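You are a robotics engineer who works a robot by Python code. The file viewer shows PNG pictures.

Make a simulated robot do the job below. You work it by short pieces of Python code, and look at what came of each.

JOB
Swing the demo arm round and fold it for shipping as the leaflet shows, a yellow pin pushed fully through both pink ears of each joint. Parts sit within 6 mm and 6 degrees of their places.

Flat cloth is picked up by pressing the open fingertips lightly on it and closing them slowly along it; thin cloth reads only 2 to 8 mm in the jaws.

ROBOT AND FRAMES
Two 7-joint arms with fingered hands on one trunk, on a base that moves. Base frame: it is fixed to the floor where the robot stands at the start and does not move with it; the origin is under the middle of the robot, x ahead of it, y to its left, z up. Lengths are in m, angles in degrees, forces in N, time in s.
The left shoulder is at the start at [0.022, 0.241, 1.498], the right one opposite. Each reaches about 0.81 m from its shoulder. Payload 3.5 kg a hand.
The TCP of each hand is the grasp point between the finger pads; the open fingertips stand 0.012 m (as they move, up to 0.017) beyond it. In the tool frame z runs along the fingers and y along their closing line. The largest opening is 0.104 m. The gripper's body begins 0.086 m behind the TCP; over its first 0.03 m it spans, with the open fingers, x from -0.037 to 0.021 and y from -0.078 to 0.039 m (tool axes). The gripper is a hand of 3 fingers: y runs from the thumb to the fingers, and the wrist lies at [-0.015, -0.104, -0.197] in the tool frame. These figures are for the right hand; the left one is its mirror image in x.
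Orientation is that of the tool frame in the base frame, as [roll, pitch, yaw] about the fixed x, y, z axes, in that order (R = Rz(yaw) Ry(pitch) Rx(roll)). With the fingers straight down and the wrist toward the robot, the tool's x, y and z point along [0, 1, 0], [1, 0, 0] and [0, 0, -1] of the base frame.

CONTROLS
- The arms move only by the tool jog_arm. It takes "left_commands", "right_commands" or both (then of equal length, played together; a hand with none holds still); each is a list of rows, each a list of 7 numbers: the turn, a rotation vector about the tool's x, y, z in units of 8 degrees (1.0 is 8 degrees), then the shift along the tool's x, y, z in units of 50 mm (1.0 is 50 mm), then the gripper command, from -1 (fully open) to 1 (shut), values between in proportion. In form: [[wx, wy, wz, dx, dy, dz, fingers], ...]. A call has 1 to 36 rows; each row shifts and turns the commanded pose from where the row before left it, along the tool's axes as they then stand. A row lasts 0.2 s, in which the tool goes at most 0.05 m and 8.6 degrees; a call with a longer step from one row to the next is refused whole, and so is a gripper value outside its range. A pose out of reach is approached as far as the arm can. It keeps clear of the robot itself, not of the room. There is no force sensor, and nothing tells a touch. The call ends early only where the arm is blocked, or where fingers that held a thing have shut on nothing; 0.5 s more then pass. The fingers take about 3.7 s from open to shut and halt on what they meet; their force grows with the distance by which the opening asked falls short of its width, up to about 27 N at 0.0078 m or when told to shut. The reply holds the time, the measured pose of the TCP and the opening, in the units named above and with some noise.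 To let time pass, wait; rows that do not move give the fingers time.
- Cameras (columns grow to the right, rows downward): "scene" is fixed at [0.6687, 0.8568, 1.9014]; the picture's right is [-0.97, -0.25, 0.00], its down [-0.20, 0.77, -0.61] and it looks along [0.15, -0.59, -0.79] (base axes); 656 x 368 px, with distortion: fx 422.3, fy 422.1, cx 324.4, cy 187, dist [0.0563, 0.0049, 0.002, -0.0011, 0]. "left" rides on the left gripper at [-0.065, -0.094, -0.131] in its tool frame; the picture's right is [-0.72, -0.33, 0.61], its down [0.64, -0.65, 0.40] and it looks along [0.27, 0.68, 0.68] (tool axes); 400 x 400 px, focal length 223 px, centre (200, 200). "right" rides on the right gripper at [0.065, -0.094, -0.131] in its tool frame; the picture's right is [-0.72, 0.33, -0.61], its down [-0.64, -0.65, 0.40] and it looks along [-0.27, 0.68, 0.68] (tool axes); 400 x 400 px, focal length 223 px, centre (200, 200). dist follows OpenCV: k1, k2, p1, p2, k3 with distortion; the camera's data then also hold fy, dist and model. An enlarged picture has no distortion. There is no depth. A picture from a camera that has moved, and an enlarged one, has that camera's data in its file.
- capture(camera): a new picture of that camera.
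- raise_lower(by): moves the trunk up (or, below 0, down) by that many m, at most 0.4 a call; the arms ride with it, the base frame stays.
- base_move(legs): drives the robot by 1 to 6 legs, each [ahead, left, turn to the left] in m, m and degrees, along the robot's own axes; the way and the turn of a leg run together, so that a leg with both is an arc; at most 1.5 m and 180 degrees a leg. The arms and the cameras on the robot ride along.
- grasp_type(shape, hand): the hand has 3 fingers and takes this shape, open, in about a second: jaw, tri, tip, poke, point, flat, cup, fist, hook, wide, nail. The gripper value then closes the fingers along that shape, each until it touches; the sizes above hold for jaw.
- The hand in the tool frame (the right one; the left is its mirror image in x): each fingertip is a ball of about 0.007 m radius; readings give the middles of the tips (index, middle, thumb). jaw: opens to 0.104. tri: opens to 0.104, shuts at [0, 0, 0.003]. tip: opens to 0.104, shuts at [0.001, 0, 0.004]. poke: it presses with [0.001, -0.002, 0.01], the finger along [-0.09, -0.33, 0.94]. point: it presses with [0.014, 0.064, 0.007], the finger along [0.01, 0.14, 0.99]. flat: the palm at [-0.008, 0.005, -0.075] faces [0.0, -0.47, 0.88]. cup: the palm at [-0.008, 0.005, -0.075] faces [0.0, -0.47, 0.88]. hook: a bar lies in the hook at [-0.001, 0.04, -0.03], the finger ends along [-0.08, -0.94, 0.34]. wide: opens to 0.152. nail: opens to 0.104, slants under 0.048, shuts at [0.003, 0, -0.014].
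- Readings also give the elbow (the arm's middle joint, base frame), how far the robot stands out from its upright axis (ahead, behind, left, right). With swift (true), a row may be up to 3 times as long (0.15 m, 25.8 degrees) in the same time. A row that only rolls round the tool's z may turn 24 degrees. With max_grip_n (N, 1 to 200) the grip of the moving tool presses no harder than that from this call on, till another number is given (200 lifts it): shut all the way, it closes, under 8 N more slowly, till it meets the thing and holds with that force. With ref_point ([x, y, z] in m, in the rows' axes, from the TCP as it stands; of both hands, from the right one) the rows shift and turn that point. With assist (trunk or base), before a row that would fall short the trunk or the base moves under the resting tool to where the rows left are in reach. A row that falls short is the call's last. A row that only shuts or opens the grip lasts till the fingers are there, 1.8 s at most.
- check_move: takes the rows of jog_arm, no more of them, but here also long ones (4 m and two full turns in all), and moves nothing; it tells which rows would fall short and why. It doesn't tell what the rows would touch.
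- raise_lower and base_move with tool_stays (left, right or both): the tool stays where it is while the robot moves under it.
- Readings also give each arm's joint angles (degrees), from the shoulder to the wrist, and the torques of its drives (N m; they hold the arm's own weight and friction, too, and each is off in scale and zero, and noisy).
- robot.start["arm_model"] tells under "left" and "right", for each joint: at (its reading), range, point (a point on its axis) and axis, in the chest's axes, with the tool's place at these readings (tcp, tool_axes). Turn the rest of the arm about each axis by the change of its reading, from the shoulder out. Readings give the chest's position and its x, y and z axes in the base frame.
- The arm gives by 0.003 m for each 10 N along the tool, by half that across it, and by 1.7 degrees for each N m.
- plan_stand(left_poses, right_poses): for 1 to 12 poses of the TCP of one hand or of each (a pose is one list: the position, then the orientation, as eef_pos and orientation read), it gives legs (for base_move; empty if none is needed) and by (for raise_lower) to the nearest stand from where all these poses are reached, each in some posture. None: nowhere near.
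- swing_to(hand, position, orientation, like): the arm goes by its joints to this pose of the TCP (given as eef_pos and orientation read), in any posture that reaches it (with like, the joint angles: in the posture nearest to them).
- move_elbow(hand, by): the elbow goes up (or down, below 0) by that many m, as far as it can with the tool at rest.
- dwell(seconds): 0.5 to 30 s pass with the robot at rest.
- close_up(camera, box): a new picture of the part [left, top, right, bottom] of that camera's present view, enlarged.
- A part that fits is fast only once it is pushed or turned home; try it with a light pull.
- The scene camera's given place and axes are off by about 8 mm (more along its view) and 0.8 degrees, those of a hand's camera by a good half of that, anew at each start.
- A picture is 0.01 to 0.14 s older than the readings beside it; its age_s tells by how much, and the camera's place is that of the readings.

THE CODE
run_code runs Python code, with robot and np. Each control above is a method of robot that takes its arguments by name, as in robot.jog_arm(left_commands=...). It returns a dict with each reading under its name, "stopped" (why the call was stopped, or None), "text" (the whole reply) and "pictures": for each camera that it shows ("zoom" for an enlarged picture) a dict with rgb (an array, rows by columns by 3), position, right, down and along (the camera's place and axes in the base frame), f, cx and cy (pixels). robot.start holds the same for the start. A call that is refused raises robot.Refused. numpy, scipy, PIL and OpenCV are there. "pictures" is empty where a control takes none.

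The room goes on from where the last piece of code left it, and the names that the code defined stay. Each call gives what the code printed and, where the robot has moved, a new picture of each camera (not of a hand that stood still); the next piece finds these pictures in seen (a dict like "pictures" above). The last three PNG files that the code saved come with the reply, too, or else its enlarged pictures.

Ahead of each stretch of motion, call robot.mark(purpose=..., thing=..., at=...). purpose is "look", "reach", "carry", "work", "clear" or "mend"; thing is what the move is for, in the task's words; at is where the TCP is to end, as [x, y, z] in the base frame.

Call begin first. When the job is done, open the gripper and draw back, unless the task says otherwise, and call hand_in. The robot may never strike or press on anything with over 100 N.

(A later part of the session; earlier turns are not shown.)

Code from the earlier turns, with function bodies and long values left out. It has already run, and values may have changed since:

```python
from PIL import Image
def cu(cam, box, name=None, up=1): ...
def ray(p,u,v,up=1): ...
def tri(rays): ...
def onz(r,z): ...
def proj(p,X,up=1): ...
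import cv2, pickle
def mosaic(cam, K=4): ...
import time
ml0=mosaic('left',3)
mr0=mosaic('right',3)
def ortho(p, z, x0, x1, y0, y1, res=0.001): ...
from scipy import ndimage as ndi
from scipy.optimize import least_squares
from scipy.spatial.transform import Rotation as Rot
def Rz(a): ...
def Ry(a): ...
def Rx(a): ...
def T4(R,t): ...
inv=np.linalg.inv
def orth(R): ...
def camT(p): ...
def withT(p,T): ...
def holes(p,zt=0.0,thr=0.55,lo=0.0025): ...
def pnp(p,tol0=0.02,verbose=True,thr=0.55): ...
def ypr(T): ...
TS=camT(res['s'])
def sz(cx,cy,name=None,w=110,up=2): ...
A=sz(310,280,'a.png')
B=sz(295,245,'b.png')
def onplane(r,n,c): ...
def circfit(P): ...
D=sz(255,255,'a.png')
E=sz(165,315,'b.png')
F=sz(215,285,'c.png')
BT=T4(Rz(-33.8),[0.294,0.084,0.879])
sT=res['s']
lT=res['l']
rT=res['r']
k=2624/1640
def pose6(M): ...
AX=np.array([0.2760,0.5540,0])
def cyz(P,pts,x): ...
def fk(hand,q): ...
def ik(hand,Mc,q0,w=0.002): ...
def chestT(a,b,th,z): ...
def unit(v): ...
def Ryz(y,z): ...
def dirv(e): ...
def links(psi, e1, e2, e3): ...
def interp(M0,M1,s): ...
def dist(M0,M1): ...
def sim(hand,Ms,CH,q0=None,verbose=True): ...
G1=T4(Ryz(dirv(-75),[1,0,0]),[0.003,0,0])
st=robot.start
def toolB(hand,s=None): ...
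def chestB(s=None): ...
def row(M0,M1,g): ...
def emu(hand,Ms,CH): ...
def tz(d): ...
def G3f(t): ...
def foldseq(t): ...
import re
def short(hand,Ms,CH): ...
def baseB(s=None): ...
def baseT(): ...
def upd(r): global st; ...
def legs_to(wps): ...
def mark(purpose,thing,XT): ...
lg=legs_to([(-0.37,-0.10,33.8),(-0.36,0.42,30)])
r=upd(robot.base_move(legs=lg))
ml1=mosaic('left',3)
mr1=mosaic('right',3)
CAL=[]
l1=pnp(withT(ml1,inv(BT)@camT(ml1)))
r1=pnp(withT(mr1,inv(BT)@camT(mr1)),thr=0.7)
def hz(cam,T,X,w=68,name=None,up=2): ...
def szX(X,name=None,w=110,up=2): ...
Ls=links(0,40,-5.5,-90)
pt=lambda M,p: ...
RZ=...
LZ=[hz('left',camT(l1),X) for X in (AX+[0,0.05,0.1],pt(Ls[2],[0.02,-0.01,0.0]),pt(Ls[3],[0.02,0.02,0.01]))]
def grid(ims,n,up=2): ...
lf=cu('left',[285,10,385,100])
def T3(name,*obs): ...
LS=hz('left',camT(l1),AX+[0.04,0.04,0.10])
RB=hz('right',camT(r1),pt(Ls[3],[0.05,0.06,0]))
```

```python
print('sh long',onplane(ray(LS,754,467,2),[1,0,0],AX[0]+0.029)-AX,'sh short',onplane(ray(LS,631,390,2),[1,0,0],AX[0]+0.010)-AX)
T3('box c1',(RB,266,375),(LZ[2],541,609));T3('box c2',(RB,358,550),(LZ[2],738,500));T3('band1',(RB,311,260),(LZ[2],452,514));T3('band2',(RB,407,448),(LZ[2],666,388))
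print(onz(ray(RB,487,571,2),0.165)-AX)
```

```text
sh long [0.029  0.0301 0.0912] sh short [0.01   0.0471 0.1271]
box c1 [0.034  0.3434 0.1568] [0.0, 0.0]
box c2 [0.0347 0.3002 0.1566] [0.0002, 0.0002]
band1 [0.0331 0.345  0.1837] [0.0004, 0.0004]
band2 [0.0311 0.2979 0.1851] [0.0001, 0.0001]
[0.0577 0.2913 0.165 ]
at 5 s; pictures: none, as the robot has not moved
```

```python
MP=dict(ax=0.2745,ay=0.555,psi0=0.3,psi=0.3,e1=40.,e2=-5.5,e3=-90.,zs=0.1255,L1=0.2,L2=0.17,
 xs=0.0295,xf=0.0115,xb1=0.075,xb2=0.075,xb3=0.07,r0=0.06,r1=0.046,r2=0.046,r3=0.047,re=0.012,re0=0.012,rh=0.0042,rhl=0.0042,rh0=0.0042,
 a1s=1.,a1l=-89.5,a2l=79.5,a2s=219.,a3s=66.,a3l=105.5,R1=0.0305,R2=0.027,R3=0.023,
 xc1=-0.0335,xc2=-0.015,xc3=-0.0115,c1=0.026,c2=0.0235,c3=0.0198,xt1=0.052,xt2=0.007,t1=0.0175,t2=0.015,zb=0.0621,zt=0.0923,R0=0.035)
def frames(m):
    Fb=T4(Rz(m['psi0']),[m['ax'],m['ay'],0]);F0=T4(Rz(m['psi']),[m['ax'],m['ay'],0])
    F1=F0@T4(Rx(m['e1']),[0,0,m['zs']]);F2=F1@T4(Rx(m['e2']-m['e1']),[0,m['L1'],0]);F3=F2@T4(Rx(m['e3']-m['e2']),[0,m['L2'],0])
    return Fb,F0,F1,F2,F3
def cyls(m):
    Fb,F0,F1,F2,F3=frames(m);c={}
    def X(F,yz,x0,x1,r,col): return (pt(F,[x0,yz[0],yz[1]]),pt(F,[x1,yz[0],yz[1]]),r,col)
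    e=lambda r,a,y=0,z=0:(y+r*np.cos(np.radians(a)),z+r*np.sin(np.radians(a)))
    xs=m['xs'];xg=xs-0.001
    c['e0b']=(pt(Fb,[0,m['r0'],0.024]),pt(Fb,[0,m['r0'],m['zb']]),m['re0'],'p')
    c['e0t']=(pt(F0,[0,-m['r0'],m['zb']+0.001]),pt(F0,[0,-m['r0'],m['zt']]),m['re0'],'p')
    c['e1s']=X(F0,e(m['r1'],m['a1s'],0,m['zs']),m['xf'],xg,m['re'],'p');c['e1l']=X(F1,e(m['r1'],m['a1l']),xs,m['xb1'],m['re'],'p')
    c['e2s']=X(F2,e(m['r2'],m['a2s']),m['xf'],xg,m['re'],'p');c['e2l']=X(F1,e(m['r2'],m['a2l'],m['L1']),xs,m['xb2'],m['re'],'p')
    c['e3s']=X(F2,e(m['r3'],m['a3s'],m['L2']),m['xf'],xg,m['re'],'p');c['e3l']=X(F3,e(m['r3'],m['a3l']),xs,m['xb3'],m['re'],'p')
    c['h1']=X(F1,(0,0),m['xc1']+0.002,0.075,m['R1'],'w');c['h2']=X(F2,(0,0),m['xc2']+0.002,0.075,m['R2'],'w');c['h3']=X(F3,(0,0),m['xc3']+0.002,0.068,m['R3'],'w')
    for i,F in ((1,F1),(2,F2),(3,F3)): c['c%d'%i]=X(F,(0,0),m['xc%d'%i],m['xc%d'%i]+0.0002,m['c%d'%i],'g')
    c['t1']=(pt(F1,[m['xt1'],0,0]),pt(F1,[m['xt1'],m['L1'],0]),m['t1'],'w');c['t2']=(pt(F2,[m['xt2'],0,0]),pt(F2,[m['xt2'],m['L2'],0]),m['t2'],'w')
    c['h0']=(pt(Fb,[0,0,0.02]),pt(Fb,[0,0,0.075]),m['R0'],'o');c['n0']=(pt(Fb,[0,0,0.02]),pt(Fb,[0,0,0.12]),0.027,'o')
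    c['bx']=(pt(F3,[0.049,0.02,0]),pt(F3,[0.049,0.082,0]),0.026,'o')
    return c
def webs(m,c):
    Fb,F0,F1,F2,F3=frames(m);w=[]
    for i,F in ((1,F1),(2,F2),(3,F3)):
        for s in 'sl':
            p0,p1,r,_=c['e%d%s'%(i,s)];ax=F[:3,0];d=F[:3,3]-p0;d=unit(d-ax*(d@ax))
            for k_ in (0.009,0.014,0.019,0.024): w.append((p0+d*k_-ax*0.0005,p1+d*k_+ax*0.0005,0.0088,'o'))
    for s in 'bt':
        p0,p1,r,_=c['e0'+s];d=Fb[:3,3]-p0;d[2]=0;d=unit(d)
        for k_ in (0.009,0.014,0.019,0.024,0.03): w.append((p0+d*k_-[0,0,.0005],p1+d*k_+[0,0,.0005],0.0088,'o'))
    return w
def hidden(o,X,occ):
    X=np.atleast_2d(X);h=np.zeros(len(X),bool);D=o-X;Ln=np.linalg.norm(D,axis=1);D=D/Ln[:,None]
    for p0,p1,r,_ in occ:
        a=p1-p0;l=np.linalg.norm(a)
        if l<0.001: continue
        a=a/l;w=X-p0;wa=w@a;da=D@a;wp=w-np.outer(wa,a);dp=D-np.outer(da,a)
        A_=(dp**2).sum(1)+1e-12;B_=(wp*dp).sum(1);C_=(wp**2).sum(1)-(r-0.0001)**2;q=B_*B_-A_*C_
        s=np.sqrt(np.maximum(q,0));t0=(-B_-s)/A_;t1=(-B_+s)/A_
        da=np.where(abs(da)<1e-9,1e-9,da);u0=(0.0001-wa)/da;u1=(l-0.0001-wa)/da
        lo=np.maximum(np.maximum(t0,np.minimum(u0,u1)),0);hi=np.minimum(np.minimum(t1,np.maximum(u0,u1)),Ln)
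        h|=(q>0)&(hi>lo)
    return h
def basis(a,ref):
    u=unit(ref-a*(ref@a));return u,np.cross(a,u)
def feats(m,o,c=None):
    # returns list of (name, points, outward normals, inside colour)
    c=c or cyls(m);out=[]
    for n,(p0,p1,r,col) in c.items():
        if col=='o': continue
        a=unit(p1-p0);u,v=basis(a,o-p0);dd=(o-p0)@u
        def circ(p,r,k_):
            th=np.linspace(0,2*np.pi,k_,endpoint=False);N=np.outer(np.cos(th),u)+np.outer(np.sin(th),v);return p+N*r,N,th
        if col!='g' and dd>r*1.05:
            l=np.linalg.norm(p1-p0);k_=24 if n[0] in 'th' else (14 if n[-1]!='s' else 7)
            mg=0.001 if col=='p' else 0.006
            for sg in (1,-1):
                N=u*r/dd+sg*v*np.sqrt(1-(r/dd)**2)
                out.append((n+'_sil',p0+N*r+np.outer(np.linspace(mg,l-mg,k_),a),np.tile(N,(k_,1)),np.tile(a,(k_,1)),col))
        if col=='g':
            Pp,N,th=circ(p0,r,36);out.append((n+'_cap',Pp,N,np.cross(a,N),'g'))
        if col=='p':
            for p,sg in ((p0,-1),(p1,1)):
                face=(o-p)@a*sg>0;Pp,N,th=circ(p,r,32)
                sel=(np.cos(th)<-0.05) if face else (np.cos(th)>0.15)
                out.append((n+'_rim',Pp[sel],N[sel],np.cross(a,N[sel]),'p'))
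                if face:
                    rh=m['rh0'] if n[1]=='0' else (m['rh'] if n[-1]=='s' else m['rhl'])
                    Pp,N,th=circ(p,rh,20);out.append((n+'_hole',Pp+a*sg*1e-5,N,np.cross(a,N),'d'))
    return out
def pinkness(c): return (c[...,0]-c[...,1])/(c[...,0]+c[...,1]+15)
def measure(m,p,rng=0.002,skip=(),extra=()):
    o=p['position'];c=cyls(m);occ=list(c.values())+webs(m,c)+list(extra);im=p['rgb'].astype(np.float32);Hh,W=im.shape[:2];obs=[]
    for fi,(n,X,N,Tg,col) in enumerate(feats(m,o,c)):
        if any(re.match(s,n) for s in skip): continue
        dep=(X-o)@p['along']
        if (dep<0.02).any(): continue
        uv=proj(p,X);ok=(uv[:,0]>4)&(uv[:,0]<W-4)&(uv[:,1]>4)&(uv[:,1]<Hh-4)
        if not ok.any(): continue
        ok&=~hidden(o,X+N*0.0002,occ)&~hidden(o,X+N*0.001,occ)
        t=proj(p,X+Tg*1e-4)-uv;t/=np.linalg.norm(t,axis=1)[:,None];nn=np.c_[-t[:,1],t[:,0]]
        nn*=np.sign(((proj(p,X+N*1e-4)-uv)*nn).sum(1))[:,None]
        for i in np.nonzero(ok)[0]:
            pxm=p['f']/dep[i];Rg=max(2.5,rng*pxm);s=np.arange(-Rg-2.5,Rg+2.51,0.25)
            q=(uv[i]+s[:,None]*nn[i]-0.5).astype(np.float32)
            if q.min()<0 or q[:,0].max()>W-1 or q[:,1].max()>Hh-1: continue
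            cc=np.stack([ndi.map_coordinates(im[...,j],[q[:,1],q[:,0]],order=1) for j in range(3)],1)
            g=ndi.gaussian_filter1d(cc,3,axis=0,order=1,mode='nearest')*4
            if col=='d': sc=g[:,0]
            elif col=='p': sc=np.linalg.norm(g,axis=1)*(ndi.gaussian_filter1d(pinkness(cc),3,order=1,mode='nearest')<0)
            elif col=='g': sc=g.mean(1)
            else: sc=np.linalg.norm(g,axis=1)
            j=10+np.argmax(sc[10:-10])
            if j<=10 or j>=len(s)-11 or sc[j]<5: continue
            ci,co=cc[j-10],cc[j+10];pi_,po=pinkness(ci),pinkness(co)
            if col=='p' and not(pi_>0.42 and po<0.3): continue
            if col=='d' and not(po>0.42 and ci[0]<co[0]*0.85): continue
            if col in 'wg' and not(pi_<0.2): continue
            if col=='w' and (np.abs(ci-co).max()<25 or ci.mean()<80): continue
            den=sc[j-1]-2*sc[j]+sc[j+1];sj=s[j]+(0.125*(sc[j-1]-sc[j+1])/den if den<0 else 0)
            obs.append((fi,i,*(uv[i]+sj*nn[i]),*nn[i],pxm,{'p':1,'d':1,'w':0.6,'g':0.3}[col]))
    return np.array(obs).reshape(-1,8)
ANG={'psi0','psi','e1','e2','e3','a1s','a1l','a2l','a2s','a3s','a3l'}
def dT(T,x,c):
    Rm=Rot.from_rotvec(x[:3]*1e-3).as_matrix();return T4(Rm@T[:3,:3],c+Rm@(T[:3,3]-c)+x[3:]*1e-3)
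def fit(m,groups,free,rngs=(0.003,0.0015,0.001),skip=(),verbose=True):
    # groups: list of dict(pics=[..],T=..,free=bool,grid=pnp result or None)
    m=dict(m);sc=np.array([1 if k_ in ANG else 1e-3 for k_ in free]);fg=[g for g in groups if g.get('free')]
    for g in fg: g.setdefault('T0',g['T'].copy())
    for rng in rngs:
        OB=[[measure(m,withT(p,g['T']),rng,skip) for p in g['pics']] for g in groups]
        def unpack(x):
            mm=dict(m)
            for k_,v in zip(free,x[:len(free)]*sc): mm[k_]=m[k_]+v
            Ts=[];j=len(free)
            for g in groups:
                if g.get('free'): Ts.append(dT(g['T'],x[j:j+6],np.array([0.27,0.6,0.1])));j+=6
                else: Ts.append(g['T'])
            return mm,Ts
        def f(x):
            mm,Ts=unpack(x);rs=[x*0.03];c=cyls(mm)
            for g,T,ob in zip(groups,Ts,OB):
                F=feats(mm,g['T'][:3,3],c)
                for p,o in zip(g['pics'],ob):
                    if len(o)==0: continue
                    X=np.array([F[int(a)][1][int(b)] for a,b in o[:,:2]])
                    e=((proj(withT(p,T),X)-o[:,2:4])*o[:,4:6]).sum(1)
                    rs.append(e/np.sqrt(0.4**2+(0.0001*o[:,6])**2)*o[:,7])
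                if g.get('free'):
                    if g.get('grid') is not None:
                        q=g['grid'];rs.append((proj(withT(q,T),q['G'])-q['uv']).ravel()/g.get('gs',0.5))
                    if g.get('prior'):
                        D=inv(g['T0'])@T;rs.append(np.r_[np.degrees(Rot.from_matrix(D[:3,:3]).as_rotvec())/g['prior'][1],D[:3,3]/g['prior'][0]])
            return np.concatenate(rs)
        s=least_squares(f,np.zeros(len(free)+6*len(fg)),loss='cauchy' if rng<0.002 else 'soft_l1',f_scale=1.5,max_nfev=12,diff_step=None,x_scale=1.0)
        m,Ts=unpack(s.x)
        for g,T in zip(groups,Ts): g['T']=T
    sd=np.sqrt(np.diag(np.linalg.pinv(s.jac.T@s.jac)))
    if verbose:
        print('n',[[len(o) for o in ob] for ob in OB],'median res',np.median(abs(s.fun)).round(2))
        print(', '.join('%s %.2f(%.2f)'%(k_,m[k_]/c_,d) for k_,c_,d in zip(free,sc,sd)))
    return m
def overlay(m,p,up=2):
    im=cv2.resize(p['rgb'],None,fx=up,fy=up,interpolation=cv2.INTER_CUBIC);o=p['position'];c=cyls(m);occ=list(c.values())+webs(m,c)
    for n,X,N,Tg,col in feats(m,o,c):
        if ((X-o)@p['along']<0.02).any(): continue
        for u,v in proj(p,X[~hidden(o,X+N*0.0002,occ)],up):
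            if abs(u)<5000 and abs(v)<5000: cv2.circle(im,(int((u-.5)*16),int((v-.5)*16)),24,(0,255,0),-1,cv2.LINE_AA,4)
    return im
gS=dict(pics=[A,B,D,E,F],T=TS.copy());gR=dict(pics=RZ+[RB],T=camT(r1),free=True,grid=r1);gL=dict(pics=LZ+[LS],T=camT(l1),free=True,grid=l1)
t0=time.time()
MP=fit(MP,[gS,gR,gL],[k_ for k_ in MP if k_ not in('R0',)]);print(time.time()-t0)
print(dist(gR['T'],camT(r1)),dist(gL['T'],camT(l1)))
Image.fromarray(np.vstack([overlay(MP,B),overlay(MP,D)])).save('a.png')
Image.fromarray(grid([overlay(MP,withT(p,gR['T'])) for p in RZ[0:1]+RZ[2:]]+[overlay(MP,withT(LS,gL['T']))],2,1)).save('b.png')
```

```text
n [[181, 237, 202, 120, 91], [191, 154, 142, 117, 57], [78, 61, 124, 59]] median res 0.39
ax 274.51(0.08), ay 554.90(0.05), psi0 0.09(0.06), psi 0.02(0.01), e1 39.74(0.02), e2 -5.25(0.03), e3 -90.57(23.57), zs 126.73(0.14), L1 199.08(0.07), L2 169.53(0.06), xs 30.62(0.08), xf 11.67(0.08), xb1 76.15(33.33), xb2 74.41(0.12), xb3 71.28(0.44), r0 59.74(0.04), r1 46.80(0.04), r2 46.81(0.04), r3 46.85(0.05), re 11.43(0.02), re0 11.64(0.03), rh 4.22(0.02), rhl 4.23(0.03), rh0 4.22(0.03), a1s -0.01(0.07), a1l -89.86(0.07), a2l 80.09(0.07), a2s 220.00(0.07), a3s 64.90(0.10), a3l 105.26(23.57), R1 31.92(0.03), R2 27.98(0.04), R3 23.97(0.04), xc1 -34.64(0.11), xc2 -14.67(0.11), xc3 -10.60(0.12), c1 28.15(0.08), c2 24.01(0.05), c3 20.09(0.06), xt1 52.65(0.12), xt2 9.58(0.10), t1 18.93(0.05), t2 16.00(0.03), zb 61.95(0.14), zt 92.58(0.18)
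24.26987099647522
(np.float64(0.0005123775744622224), np.float64(0.046214779745674145)) (np.float64(0.0013534146781914837), np.float64(0.09267480120472638))
at 5 s; pictures: a.png, b.png
```

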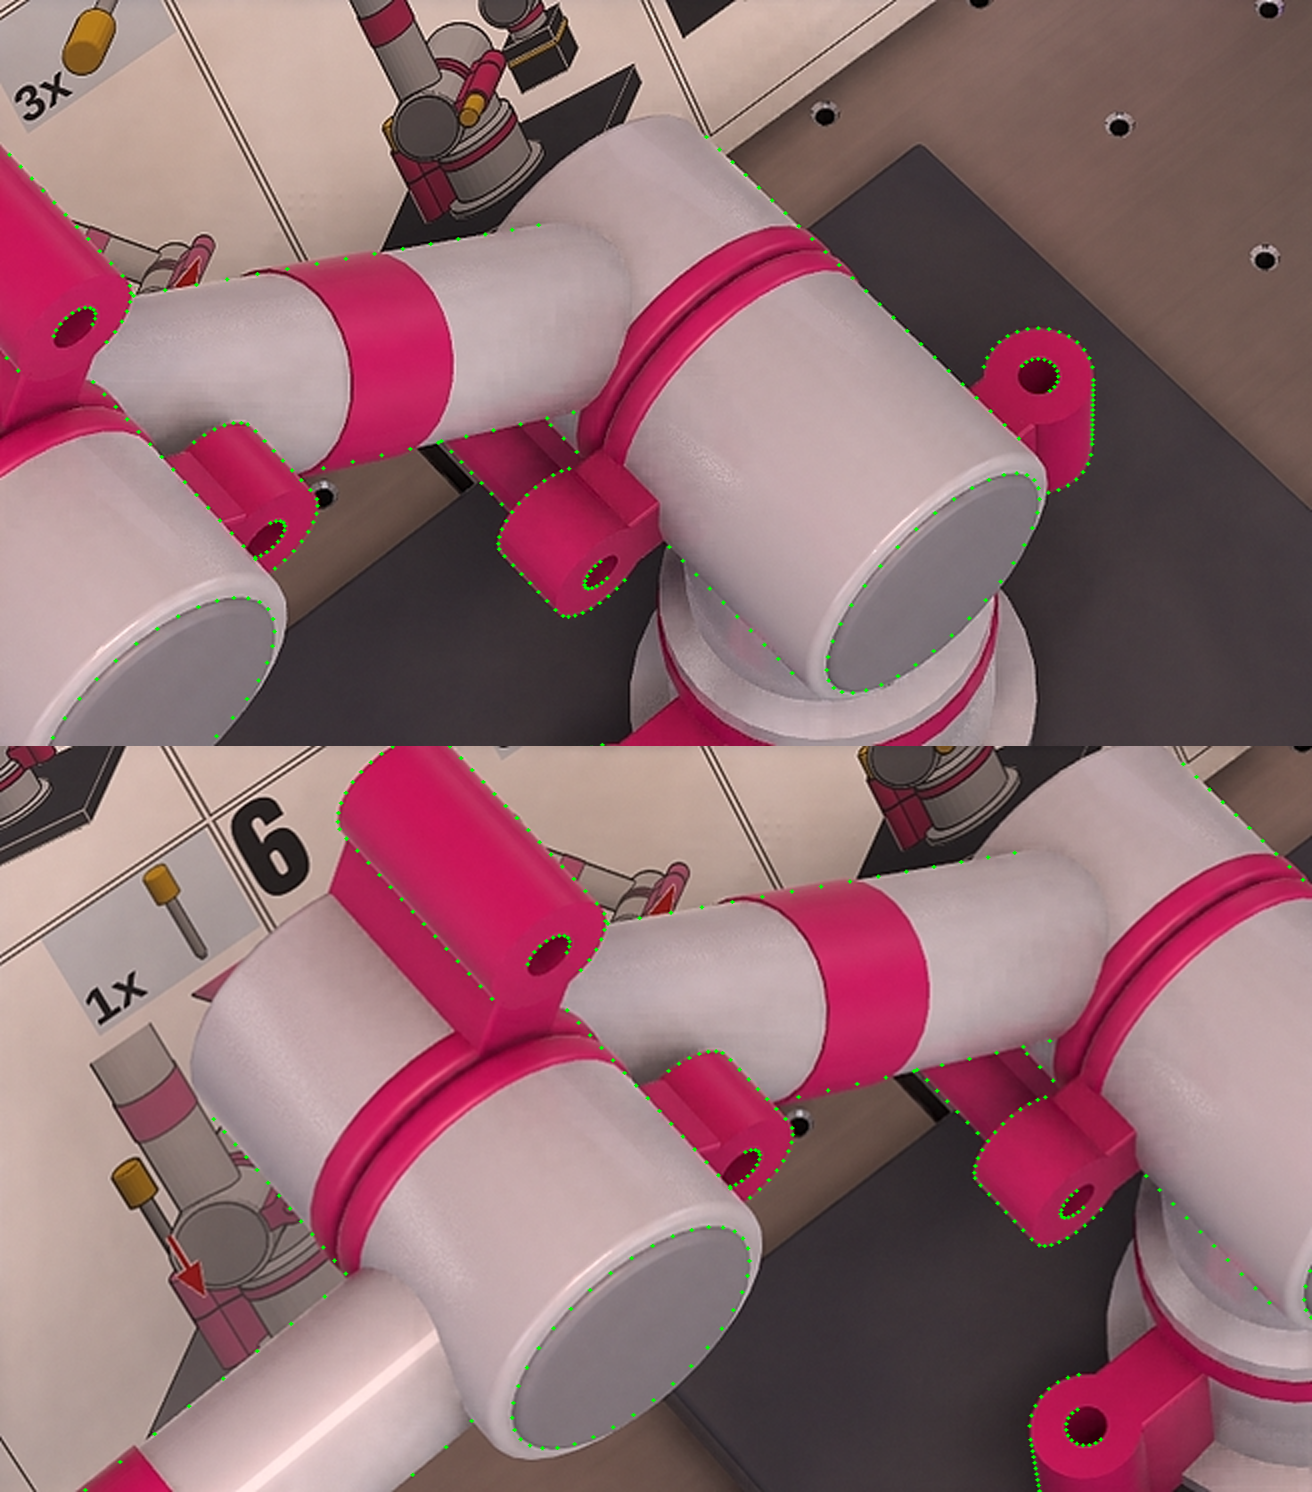

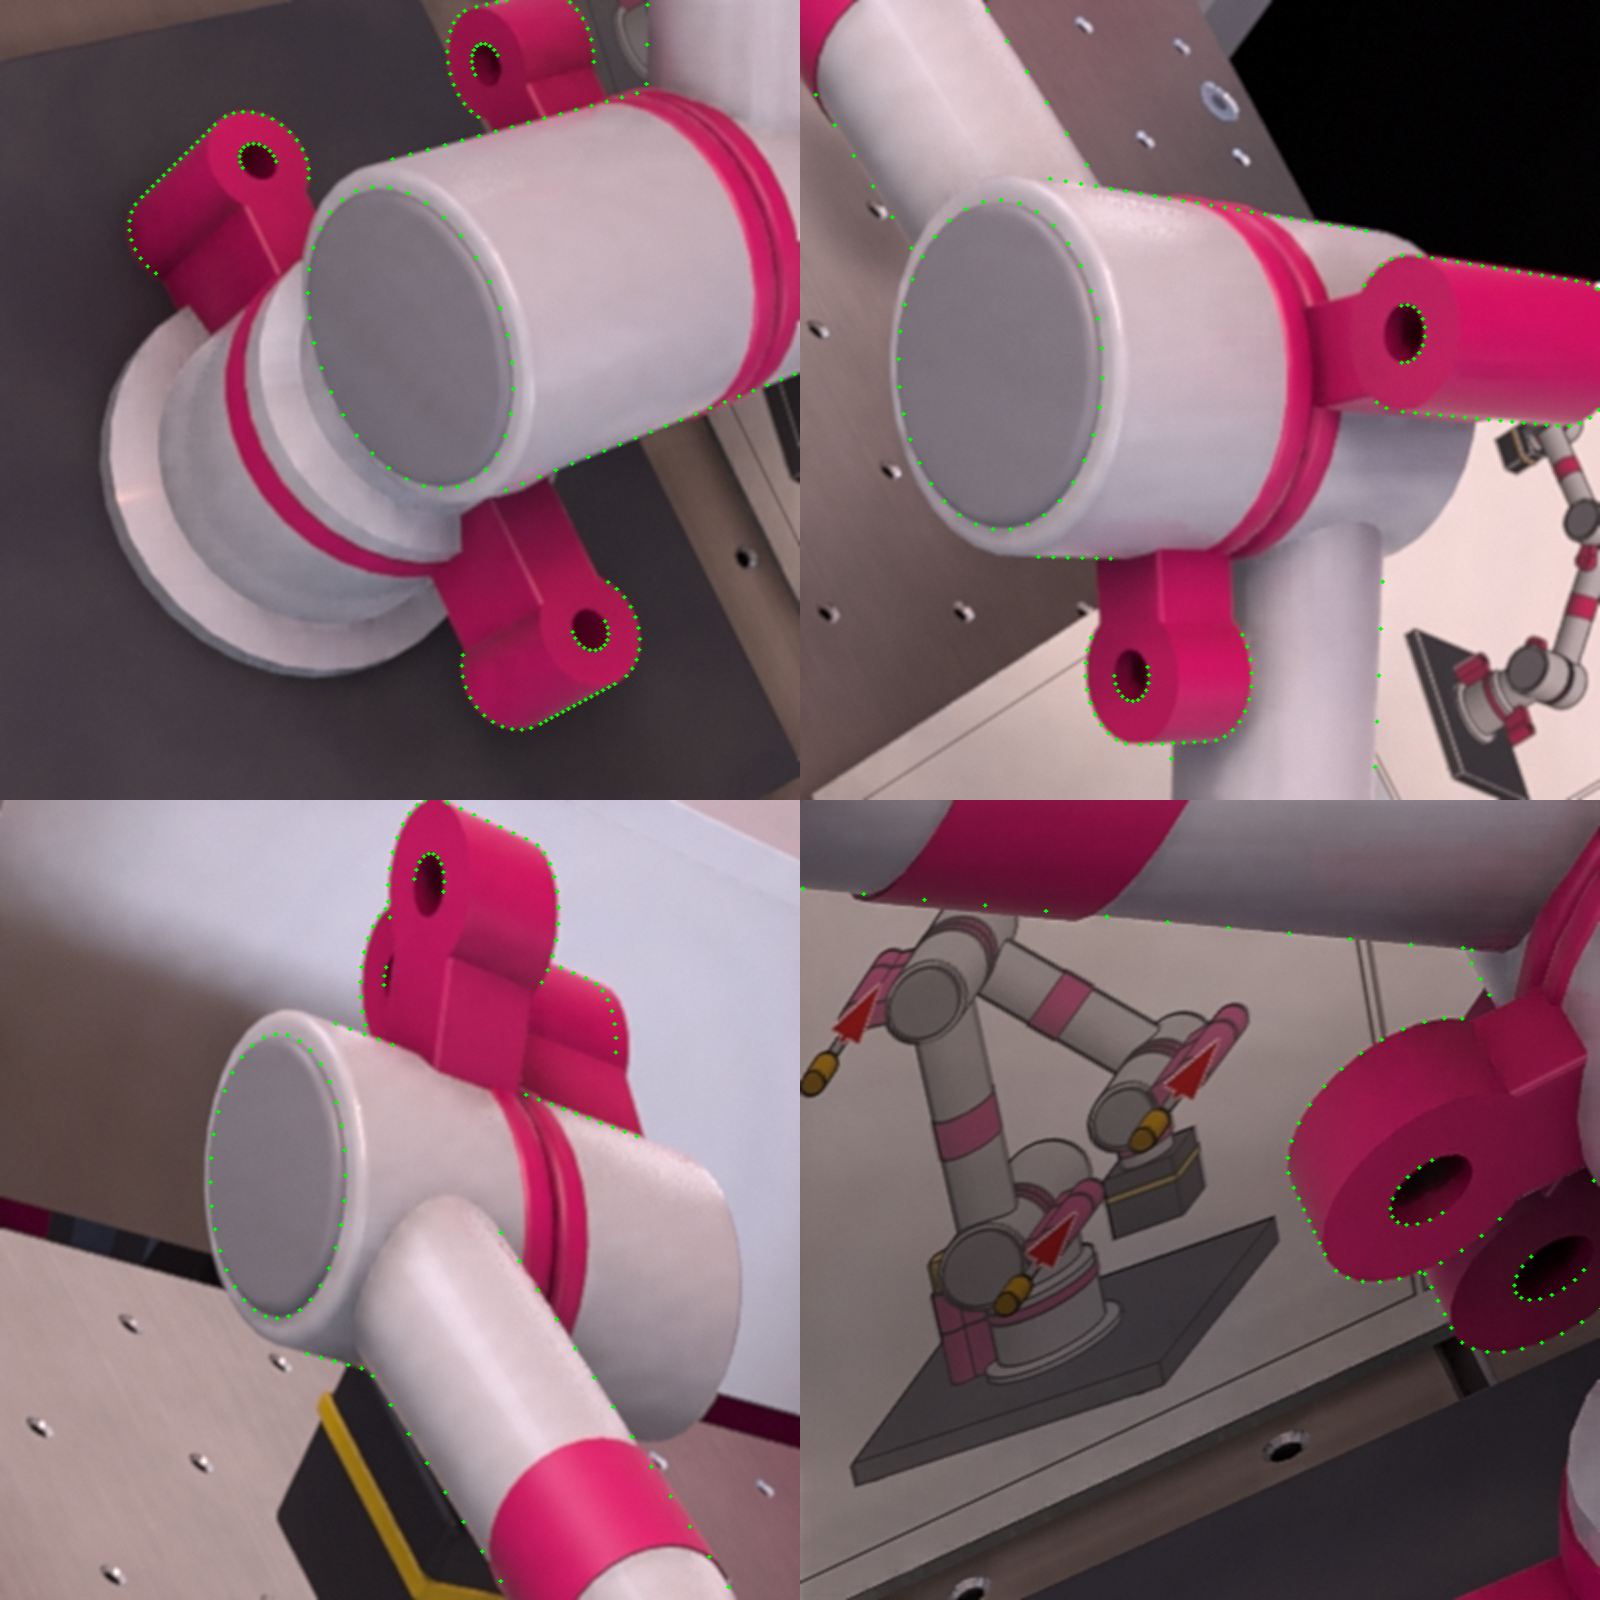

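```python
MP.update(a1s=0,a1l=-90,a2l=80,a2s=220,a3s=65,a3l=105,e3=-90.3,xb1=0.0745,xb2=0.0745,xb3=0.0707,psi0=0.05)
BT=T4(Rz(-34.1),[0.294,0.0888,0.876])
def gval(w): return float(np.clip(1-2*w/0.1036,-1,1))
def smooth_path(Ms,blend=0.3,n=40):
    # polyline of poses with rounded corners -> dense list of (pose, waypoint parameter)
    out=[]
    K=len(Ms)-1
    for i in range(K):
        s0=0 if i==0 else blend; s1=1 if i==K-1 else 1-blend
        for s in np.linspace(s0,s1,n,endpoint=(i==K-1)): out.append((interp(Ms[i],Ms[i+1],s),i+s))
        if i<K-1 and blend>0:
            a=interp(Ms[i],Ms[i+1],1-blend);c=interp(Ms[i+1],Ms[i+2],blend)
            for s in np.linspace(0,1,n//2,endpoint=False):
                out.append((interp(interp(a,Ms[i+1],s),interp(Ms[i+1],c,s),s),i+1-blend+2*blend*s))
    return out
def resample(dense,v=0.035,w=7.0,ease=True):
    L=[0]
    for (a,_),(b,_) in zip(dense[:-1],dense[1:]):
        d,an=dist(a,b);L.append(L[-1]+max(d/v,an/w,1e-9))
    L=np.array(L);n=max(1,int(np.ceil(L[-1]-1e-6)))
    while True:
        sp=np.ones(n)
        if ease and n>=2:
            for j,f_ in enumerate((0.35,0.75)):
                if j<n: sp[j]=min(sp[j],f_);sp[-1-j]=min(sp[-1-j],f_)
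        if sp.sum()>=L[-1]-1e-6: break
        n+=1
    out=[]
    for s in np.cumsum(sp)/sp.sum()*L[-1]:
        j=int(np.clip(np.searchsorted(L,s)-1,0,len(L)-2));u=np.clip((s-L[j])/(L[j+1]-L[j]),0,1)
        out.append((interp(dense[j][0],dense[j+1][0],u),dense[j][1]*(1-u)+dense[j+1][1]*u))
    return out
CMD={};GR={'left':-1.,'right':-1.}
def toolT(hand): return inv(BT)@toolB(hand)
def sync(hand): CMD[hand]=toolT(hand)
def plan(hand,Ms,g=None,v=0.035,w=7.0,blend=0.3,ease=True,n=40):
    pts=resample(smooth_path([CMD[hand]]+list(Ms),blend,n),v,w,ease)
    gs=[GR[hand]]+([GR[hand]]*len(Ms) if g is None else ([g]*len(Ms) if np.isscalar(g) else list(g)))
    rows=[];cur=CMD[hand]
    for M,s in pts:
        rows.append(row(cur,M,float(np.interp(s,np.arange(len(gs)),gs))));cur=M
    return rows,[p[0] for p in pts]
def check(hand,rows):
    if len(rows)>36:
        Ms=[np.eye(4)]
        for r_ in rows: Ms.append(Ms[-1]@T4(Rot.from_rotvec(np.radians(8*np.array(r_[:3]))).as_matrix(),0.05*np.array(r_[3:6])))
        idx=np.round(np.linspace(0,len(rows),37)).astype(int)
        rows=[row(Ms[a],Ms[b],rows[b-1][6]) for a,b in zip(idx[:-1],idx[1:])]
    return robot.check_move(**{hand+'_commands':rows})['text'].split('\n')[0]
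def status(hand):
    D=inv(CMD[hand])@toolT(hand)
    print('t',st['time_s'],'TCP',toolT(hand)[:3,3],'dev mm',(D[:3,3]*1000).round(1),'deg',np.degrees(Rot.from_matrix(D[:3,:3]).as_rotvec()).round(2),'open',st[hand+'_gripper_width'])
    print('  q',st[hand+'_joint angles'],'tau',st[hand+'_joint torques'],'tips',st[hand+'_fingertips'],'trunk',st['trunk travel left (down, up)'])
LOG=[]
def go(hand,Ms,g=None,v=0.035,w=7.0,blend=0.3,ease=True,tail=(),force=False,n=40,**kw):
    rows,ps=plan(hand,Ms,g,v,w,blend,ease,n)
    tx=check(hand,rows)
    if 'every row' not in tx:
        print('CHECK:',tx)
        if not force: raise RuntimeError('not in reach')
    rows=rows+[[0,0,0,0,0,0,float(t)] for t in tail]
    for i in range(0,len(rows),36):
        r=upd(robot.jog_arm(**{hand+'_commands':rows[i:i+36]},**kw))
        if r.get('stopped'):
            print(r['text'][:600]);GR[hand]=rows[min(i+35,len(rows)-1)][6];sync(hand);raise RuntimeError('stopped')
    CMD[hand]=ps[-1];GR[hand]=rows[-1][6];status(hand);LOG.append(dict(st,pictures=None));return r
def grip(hand,g,n=1,**kw):
    r=upd(robot.jog_arm(**{hand+'_commands':[[0,0,0,0,0,0,float(g)]]*n},**kw));GR[hand]=g;status(hand);LOG.append(dict(st,pictures=None));return r
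print(baseT())
lg=legs_to([(-0.303,0.655,29)]);print(lg)
r=upd(robot.base_move(legs=lg));print(baseT());sync('right');sync('left');status('right')
```

```text
[-0.3682  0.4115 30.6   ]
[[0.17761027927933953, 0.17887901078760193, -1.5999999999999979]]
[-0.3028  0.6553 28.7   ]
t 7.3 TCP [0.1341 0.6935 0.3808] dev mm [0. 0. 0.] deg [-0.  0.  0.] open 0.1037
  q [22.7, 12.9, -18.7, 133.4, 7.9, -115.1, 24.8] tau [8.49, 0.58, 1.77, 3.28, -0.15, 0.59, 0.02] tips [[0.0063, 0.0573, 0.0031], [-0.0111, 0.059, 0.004], [-0.0002, -0.0584, 0.0019]] trunk [-0.592, 0.162]
at 7 s; pictures: scene, right, left
```

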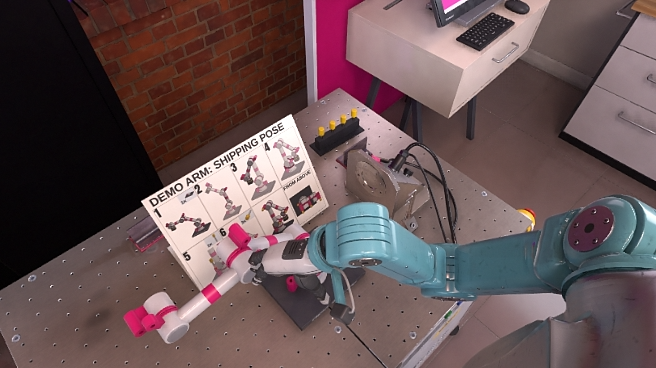

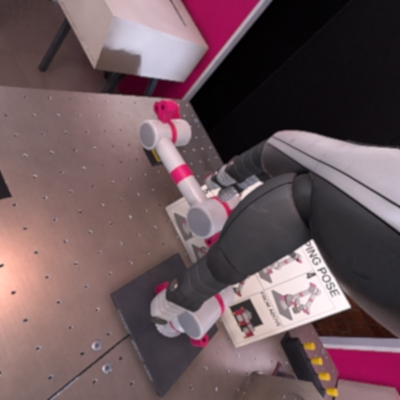

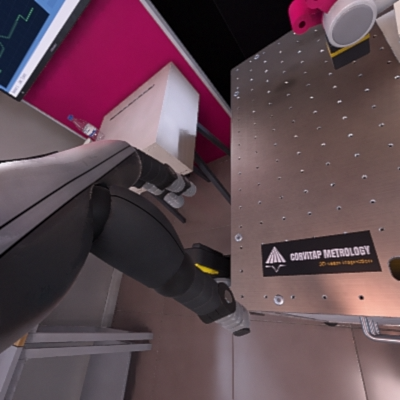

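```python
def locate(cam,K=3,stand=None,T0=None):
    m=mosaic(cam,K)
    q=pnp(withT(m,inv(BT)@camT(m) if T0 is None else T0),thr=0.7 if cam=='right' else 0.55)
    q['TB']=camT(m);return q
r2=locate('right');CAL.append(('right',toolB('right'),r2['TB'],camT(r2),2));print(ypr(r2['TB']@inv(camT(r2))))
# hand outline from the first scene picture (left hand), in the plane x=0 of its tool frame
TL0=inv(BT)@toolB('left',robot.start)
q=withT(sT,inv(TL0)@TS)
for n,(u,v) in dict(tip=(1172,404),j3=(1183,378),j2=(1203,362),knuck=(1228,345),backtop=(1240,320),palm=(1290,335),thb=(1315,365),thtip=(1309,422),j7=(1385,318),wrist=(1480,275)).items():
    print(n,onplane(ray(q,u*k,v*k),[1,0,0],0.0 if n not in('j7','wrist') else 0.015))
Image.fromarray(sT['rgb'][300:760,1800:2560]).resize((1520,920),Image.LANCZOS).save('a.png')
```

```text
pnp 81 of 93 rms px 0.403 shift [0.0061 0.0067] pos [0.0215 0.7068 0.5062]
(array([  0.39,  -0.5 , -33.83]), array([0.3007, 0.0883, 0.8771]))
tip [0.     0.0657 0.0175]
j3 [ 0.      0.0654 -0.0178]
j2 [ 0.      0.0547 -0.0412]
knuck [ 0.      0.041  -0.0656]
backtop [ 0.      0.0403 -0.0953]
palm [ 0.     -0.0022 -0.0876]
thb [ 0.     -0.0324 -0.0588]
thtip [ 0.     -0.0524  0.0108]
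j7 [ 0.015  -0.0568 -0.1338]
wrist [ 0.015  -0.101  -0.1874]
at 7 s; pictures: a.png
```

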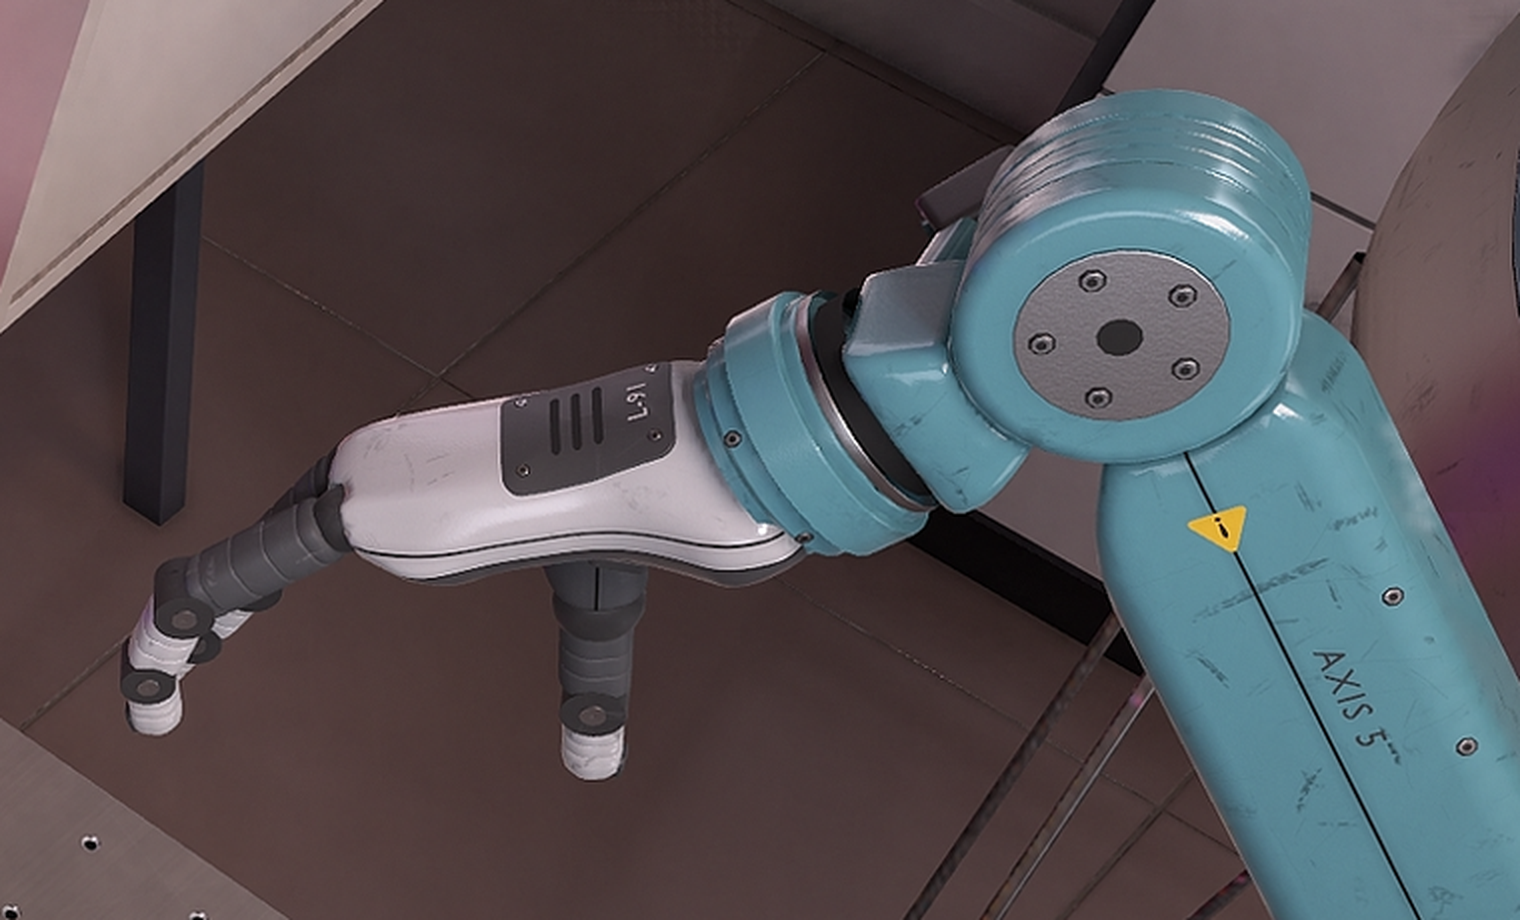

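```python
BT=T4(Rz(-34.05),[0.296,0.0886,0.8765]);sync('right');sync('left')
def handsph(w):
    h=w/2+0.007;S=[]
    def cap(n,a,b,r0,r1,k_=5):
        for s in np.linspace(0,1,k_): S.append((n,np.array(a)*(1-s)+np.array(b)*s,r0*(1-s)+r1*s))
    for x in (0.006,-0.011):
        j=(x*1.3,max(h+0.004,0.026),-0.03)
        cap('tip',(x,h,0.004),(x,h+0.002,-0.008),0.007,0.008,3);cap('fing',(x,h+0.002,-0.008),j,0.008,0.0095);cap('fing',j,(x*1.5,0.031,-0.08),0.0095,0.011)
    cap('tip',(0,-h,0.003),(0,-h-0.001,-0.01),0.0075,0.009,3);cap('thumb',(0,-h-0.001,-0.01),(0.008,-0.028,-0.095),0.009,0.017,7)
    for x in (-0.01,0.006): cap('palm',(x,0.022,-0.088),(x,-0.035,-0.118),0.018,0.024)
    cap('cuff',(-0.015,-0.055,-0.133),(-0.015,-0.085,-0.172),0.036,0.038,3)
    S.append(('wrist',np.array([-0.015,-0.104,-0.197]),0.056));S.append(('cam',np.array([0.068,-0.102,-0.139]),0.024))
    return [s[0] for s in S],np.array([s[1] for s in S]),np.array([s[2] for s in S])
def dcyl(X,p0,p1,r):
    a=p1-p0;l=np.linalg.norm(a);a=a/l;w=X-p0;t=w@a;rad=np.linalg.norm(w-np.outer(t,a),axis=1)-r;ax=np.maximum(-t,t-l)
    return np.where((rad<0)&(ax<0),np.maximum(rad,ax),np.hypot(np.maximum(rad,0),np.maximum(ax,0)))
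def dbox(X,lo,hi):
    d=np.maximum(np.array(lo)-X,X-np.array(hi));return np.linalg.norm(np.maximum(d,0),axis=1)+np.minimum(d.max(1),0)
LF=T4(Ry(np.degrees(np.arctan2(0.555-0.41,0.266))),[0.41,0.367,0])
def envd(X,m):
    D={n:dcyl(X,*c[:3]) for n,c in cyls(m).items() if n[0]!='c'}
    D['table']=dbox(X,[-0.03,-0.03,-0.9],[0.78,1.18,0.002]);D['plate']=dbox(X,[0.18,0.445,0],[0.37,0.665,0.02])
    D['posit']=np.minimum.reduce([dbox(X,[0.225,0.255,0],[0.425,0.315,0.21]),dbox(X,[0.24,0.21,0],[0.42,0.26,0.16]),dbox(X,[0.22,0.12,0],[0.43,0.22,0.125]),dbox(X,[0.15,0.27,0],[0.24,0.33,0.16])])
    D['cable']=dbox(X,[0.17,0.085,0],[0.35,0.15,0.162]);D['tee']=dbox(X,[0.45,0.125,0],[0.52,0.235,0.068]);D['rack']=dbox(X,[0.57,0.075,0],[0.608,0.245,0.048])
    D['leaflet']=dbox((X-LF[:3,3])@LF[:3,:3],[-0.002,0,0],[0.006,0.42,0.305])
    return D
def clear(Ms,w,m,ignore=(),top=4):
    names,Pp,Rr=handsph(w);best={}
    for i,M in enumerate(Ms):
        mm=m[i] if isinstance(m,list) else m
        for n,d in envd(Pp@M[:3,:3].T+M[:3,3],mm).items():
            if n in ignore: continue
            d=d-Rr;j=d.argmin()
            if n not in best or d[j]<best[n][0]: best[n]=(round(float(d[j]),4),names[j],i)
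    return sorted(best.items(),key=lambda x:x[1][0])[:top]
def mod(m,**kw): q=dict(m);q.update(kw);return q
G1=T4(Ryz(dirv(-78),[1,0,0]),[0.008,0,0])@T4(np.eye(3),[0.001,0,0])
g1=frames(MP)[3]@G1
rows,ps=plan('right',[g1@tz(-0.06)],gval(0.085));print(len(rows),check('right',rows),clear(ps,0.1,MP))
print(clear([g1@tz(d) for d in np.linspace(-0.06,0,7)],0.085,MP))
ms=[mod(MP,e1=MP['e1']+d,e2=MP['e2']+d,e3=MP['e3']+d) for d in np.linspace(0,50,6)]
print(clear([frames(m)[3]@G1 for m in ms],0.056,ms))
```

```text
24 every row is in reach [('h2', (0.039, 'tip', 23)), ('t2', (0.0508, 'tip', 18)), ('e2s', (0.0635, 'tip', 23)), ('e2l', (0.0728, 'tip', 23))]
[('h2', (0.0088, 'thumb', 6)), ('e2l', (0.0133, 'tip', 6)), ('t2', (0.0234, 'tip', 6)), ('e2s', (0.0256, 'tip', 6))]
[('h2', (-0.0027, 'thumb', 5)), ('t2', (0.0092, 'tip', 0)), ('e2l', (0.0136, 'tip', 5)), ('e2s', (0.0183, 'tip', 5))]
at 7 s; pictures: scene
```

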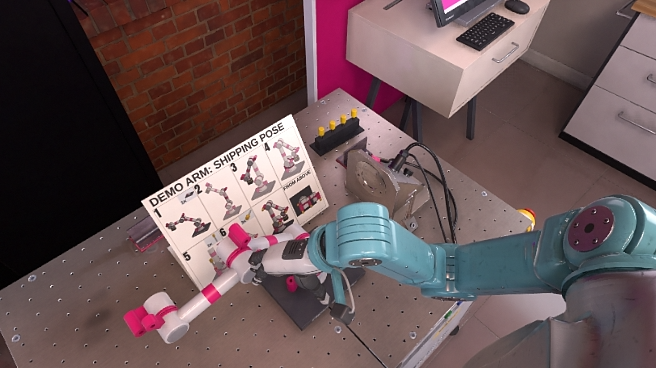

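```python
mark('reach','demo arm (elbow housing)',g1)
go('right',[g1@tz(-0.06)],gval(0.085),w=8.0)
r3=locate('right');CAL.append(('right',toolB('right'),r3['TB'],camT(r3),2));print(ypr(r3['TB']@inv(camT(r3))))
```

```text
t 12.1 TCP [0.2225 0.7089 0.2521] dev mm [-1.7  2.   0. ] deg [-0.18  0.17 -0.25] open 0.0859
  q [48.7, 29.1, -90.1, 100.3, -2.1, -90.3, -66.0] tau [11.0, 0.29, 4.59, 2.37, -0.52, -0.35, -0.09] tips [[0.0056, 0.0496, 0.0045], [-0.0106, 0.0499, 0.0035], [-0.0002, -0.0511, 0.003]] trunk [-0.592, 0.162]
pnp 24 of 32 rms px 0.379 shift [-0.0152 -0.0122] pos [0.0994 0.6444 0.3435]
(array([ -0.14,   0.71, -34.11]), array([0.2797, 0.0872, 0.8751]))
at 12 s; pictures: scene, right, 341_zoom.png, 342_zoom.png, 343_zoom.png
```

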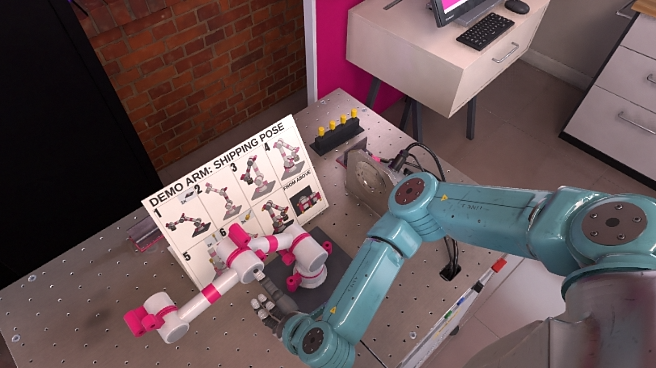

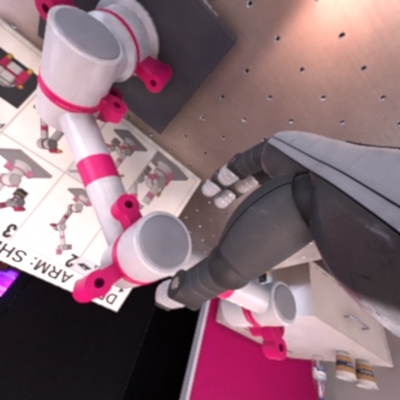

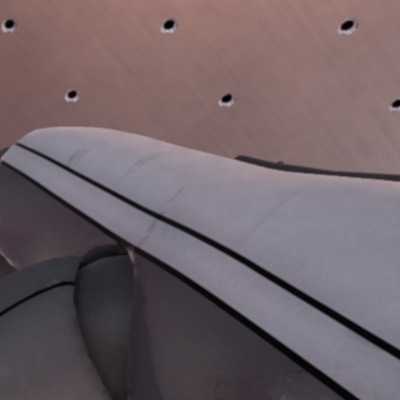

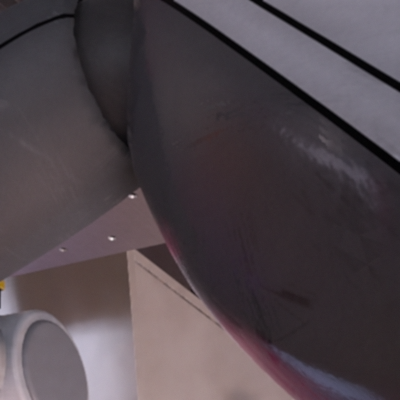

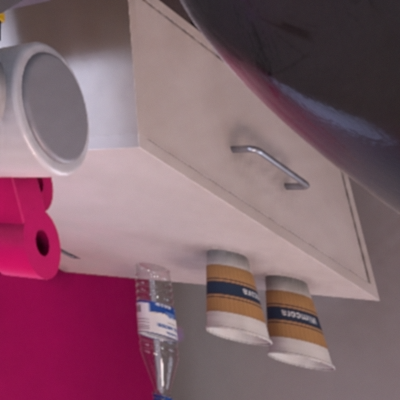

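```python
g2=dict(pics=[r2],T=camT(r2),free=True,grid=r2);g3=dict(pics=[r3],T=camT(r3),free=True,grid=r3)
gS.update(free=True,grid=sT,gs=0.7)
MP.update(L1=0.2,L2=0.17,r0=0.06,r1=0.047,r2=0.047,r3=0.047,R1=0.032,R2=0.028,R3=0.024,t1=0.019,t2=0.016)
MP=fit(MP,[gS,gR,gL,g2,g3],['ax','ay','psi0','psi','e1','e2','e3','zs','L1','L2','xs','xf','xb2','xb3','re','re0','xc1','xc2','xc3','xt1','xt2','zb','zt'])
for g in (gS,gR,gL,g2,g3): print(dist(g['T'],g['T0']))
TS=gS['T'].copy()
CAL[2]=CAL[2][:3]+(gL['T'],1);CAL[3]=CAL[3][:3]+(gR['T'],1);CAL[4]=CAL[4][:3]+(g2['T'],2);CAL[5]=CAL[5][:3]+(g3['T'],2)
def meanT(Ts): return T4(orth(np.mean([T[:3,:3] for T in Ts],0)),np.mean([T[:3,3] for T in Ts],0))
def v2T(x): return T4(Rot.from_rotvec(np.radians(x[:3])).as_matrix(),np.array(x[3:])*1e-3)
def T2v(T): return np.r_[np.degrees(Rot.from_matrix(T[:3,:3]).as_rotvec()),T[:3,3]*1e3]
def handeye(verbose=True):
    global BT,XC,XN
    XN={h:meanT([inv(c[1])@c[2] for c in CAL if c[0]==h]) for h in('left','right')}
    def un(x): return T4(Rz(-34+x[0]),np.array([0.294,0.088,0.876])+x[1:4]*1e-3),{'right':XN['right']@v2T(x[4:10]),'left':XN['left']@v2T(x[10:16])}
    def rr(x):
        bt,X=un(x);return [T2v(inv(meanT([c[1],c[2]@inv(XN[c[0]])]))@bt@c[3]@inv(X[c[0]])) for c in CAL]
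    def f(x): return np.concatenate([r_/np.array([.13,.13,.13,1,1,1]) for r_ in rr(x)]+[x[4:]/np.tile([.5,.5,.5,4,4,4],2)])
    s=least_squares(f,np.zeros(16),loss='soft_l1',f_scale=2);old=BT;BT,XC=un(s.x)
    for h in CMD: CMD[h]=inv(BT)@old@CMD[h]
    if verbose:
        print('BT',ypr(BT),'dXr',s.x[4:10].round(2),'dXl',s.x[10:].round(2),'sd',np.sqrt(np.diag(inv(s.jac.T@s.jac))).round(2))
        print(np.array(rr(s.x)).round(2)[-8:])
handeye()
print('tool by cam',ypr(g3['T']@inv(XC['right'])),'by reading',ypr(toolT('right')),'cmd',ypr(CMD['right']))
Image.fromarray(overlay(MP,withT(r3,g3['T']),1)).save('a.png')
```

```text
n [[182, 235, 201, 131, 91], [185, 153, 142, 124, 58], [78, 60, 122, 58], [328], [426]] median res 0.4
ax 275.13(0.08), ay 554.34(0.05), psi0 0.21(0.06), psi 0.02(0.01), e1 39.80(0.01), e2 -5.21(0.02), e3 -90.26(0.07), zs 126.00(0.10), L1 199.62(0.05), L2 169.71(0.05), xs 30.79(0.06), xf 11.76(0.06), xb2 74.69(0.11), xb3 74.82(0.09), re 11.38(0.01), re0 11.63(0.02), xc1 -34.61(0.09), xc2 -14.53(0.09), xc3 -10.56(0.09), xt1 52.75(0.09), xt2 9.69(0.07), zb 61.27(0.12), zt 91.64(0.13)
(np.float64(0.002286045203409723), np.float64(0.10582033240322986))
(np.float64(0.0017459156102813058), np.float64(0.1321972055439118))
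(np.float64(0.0011247751248987402), np.float64(0.07780044618522772))
(np.float64(0.0011844021761036262), np.float64(0.11848089545785567))
(np.float64(0.0011158626302447685), np.float64(0.11351998420097248))
BT (array([  0.  ,   0.  , -34.01]), array([0.289 , 0.0841, 0.8771])) dXr [-0.65 -0.2  -0.21 -1.58  6.19  1.15] dXl [-0.21  0.32 -0.58 -0.08 -0.17  0.96] sd [0.06 2.08 0.93 2.03 0.07 0.07 0.08 0.7  0.68 2.86 0.1  0.1  0.1  1.35 1.3  2.64]
[[ 0.08 -0.09  0.    1.24  0.84 -0.47]
 [ 0.04 -0.1   0.04  1.14 -0.17 -1.76]
 [-0.06  0.06 -0.03 -1.22 -0.78  0.51]
 [-0.05 -0.01 -0.05 -0.29  0.46  0.77]
 [-0.07  0.08 -0.04 -0.86 -0.15  0.98]
 [ 0.12  0.02  0.06 -0.05 -0.31 -0.04]]
tool by cam (array([-90.08,   6.57, -90.21]), array([0.2262, 0.7173, 0.2522])) by reading (array([-90.2 ,   6.5 , -90.19]), array([0.2262, 0.7164, 0.2515])) cmd (array([-90.  ,   6.75, -90.02]), array([0.2262, 0.7145, 0.2533]))
at 12 s; pictures: a.png
```

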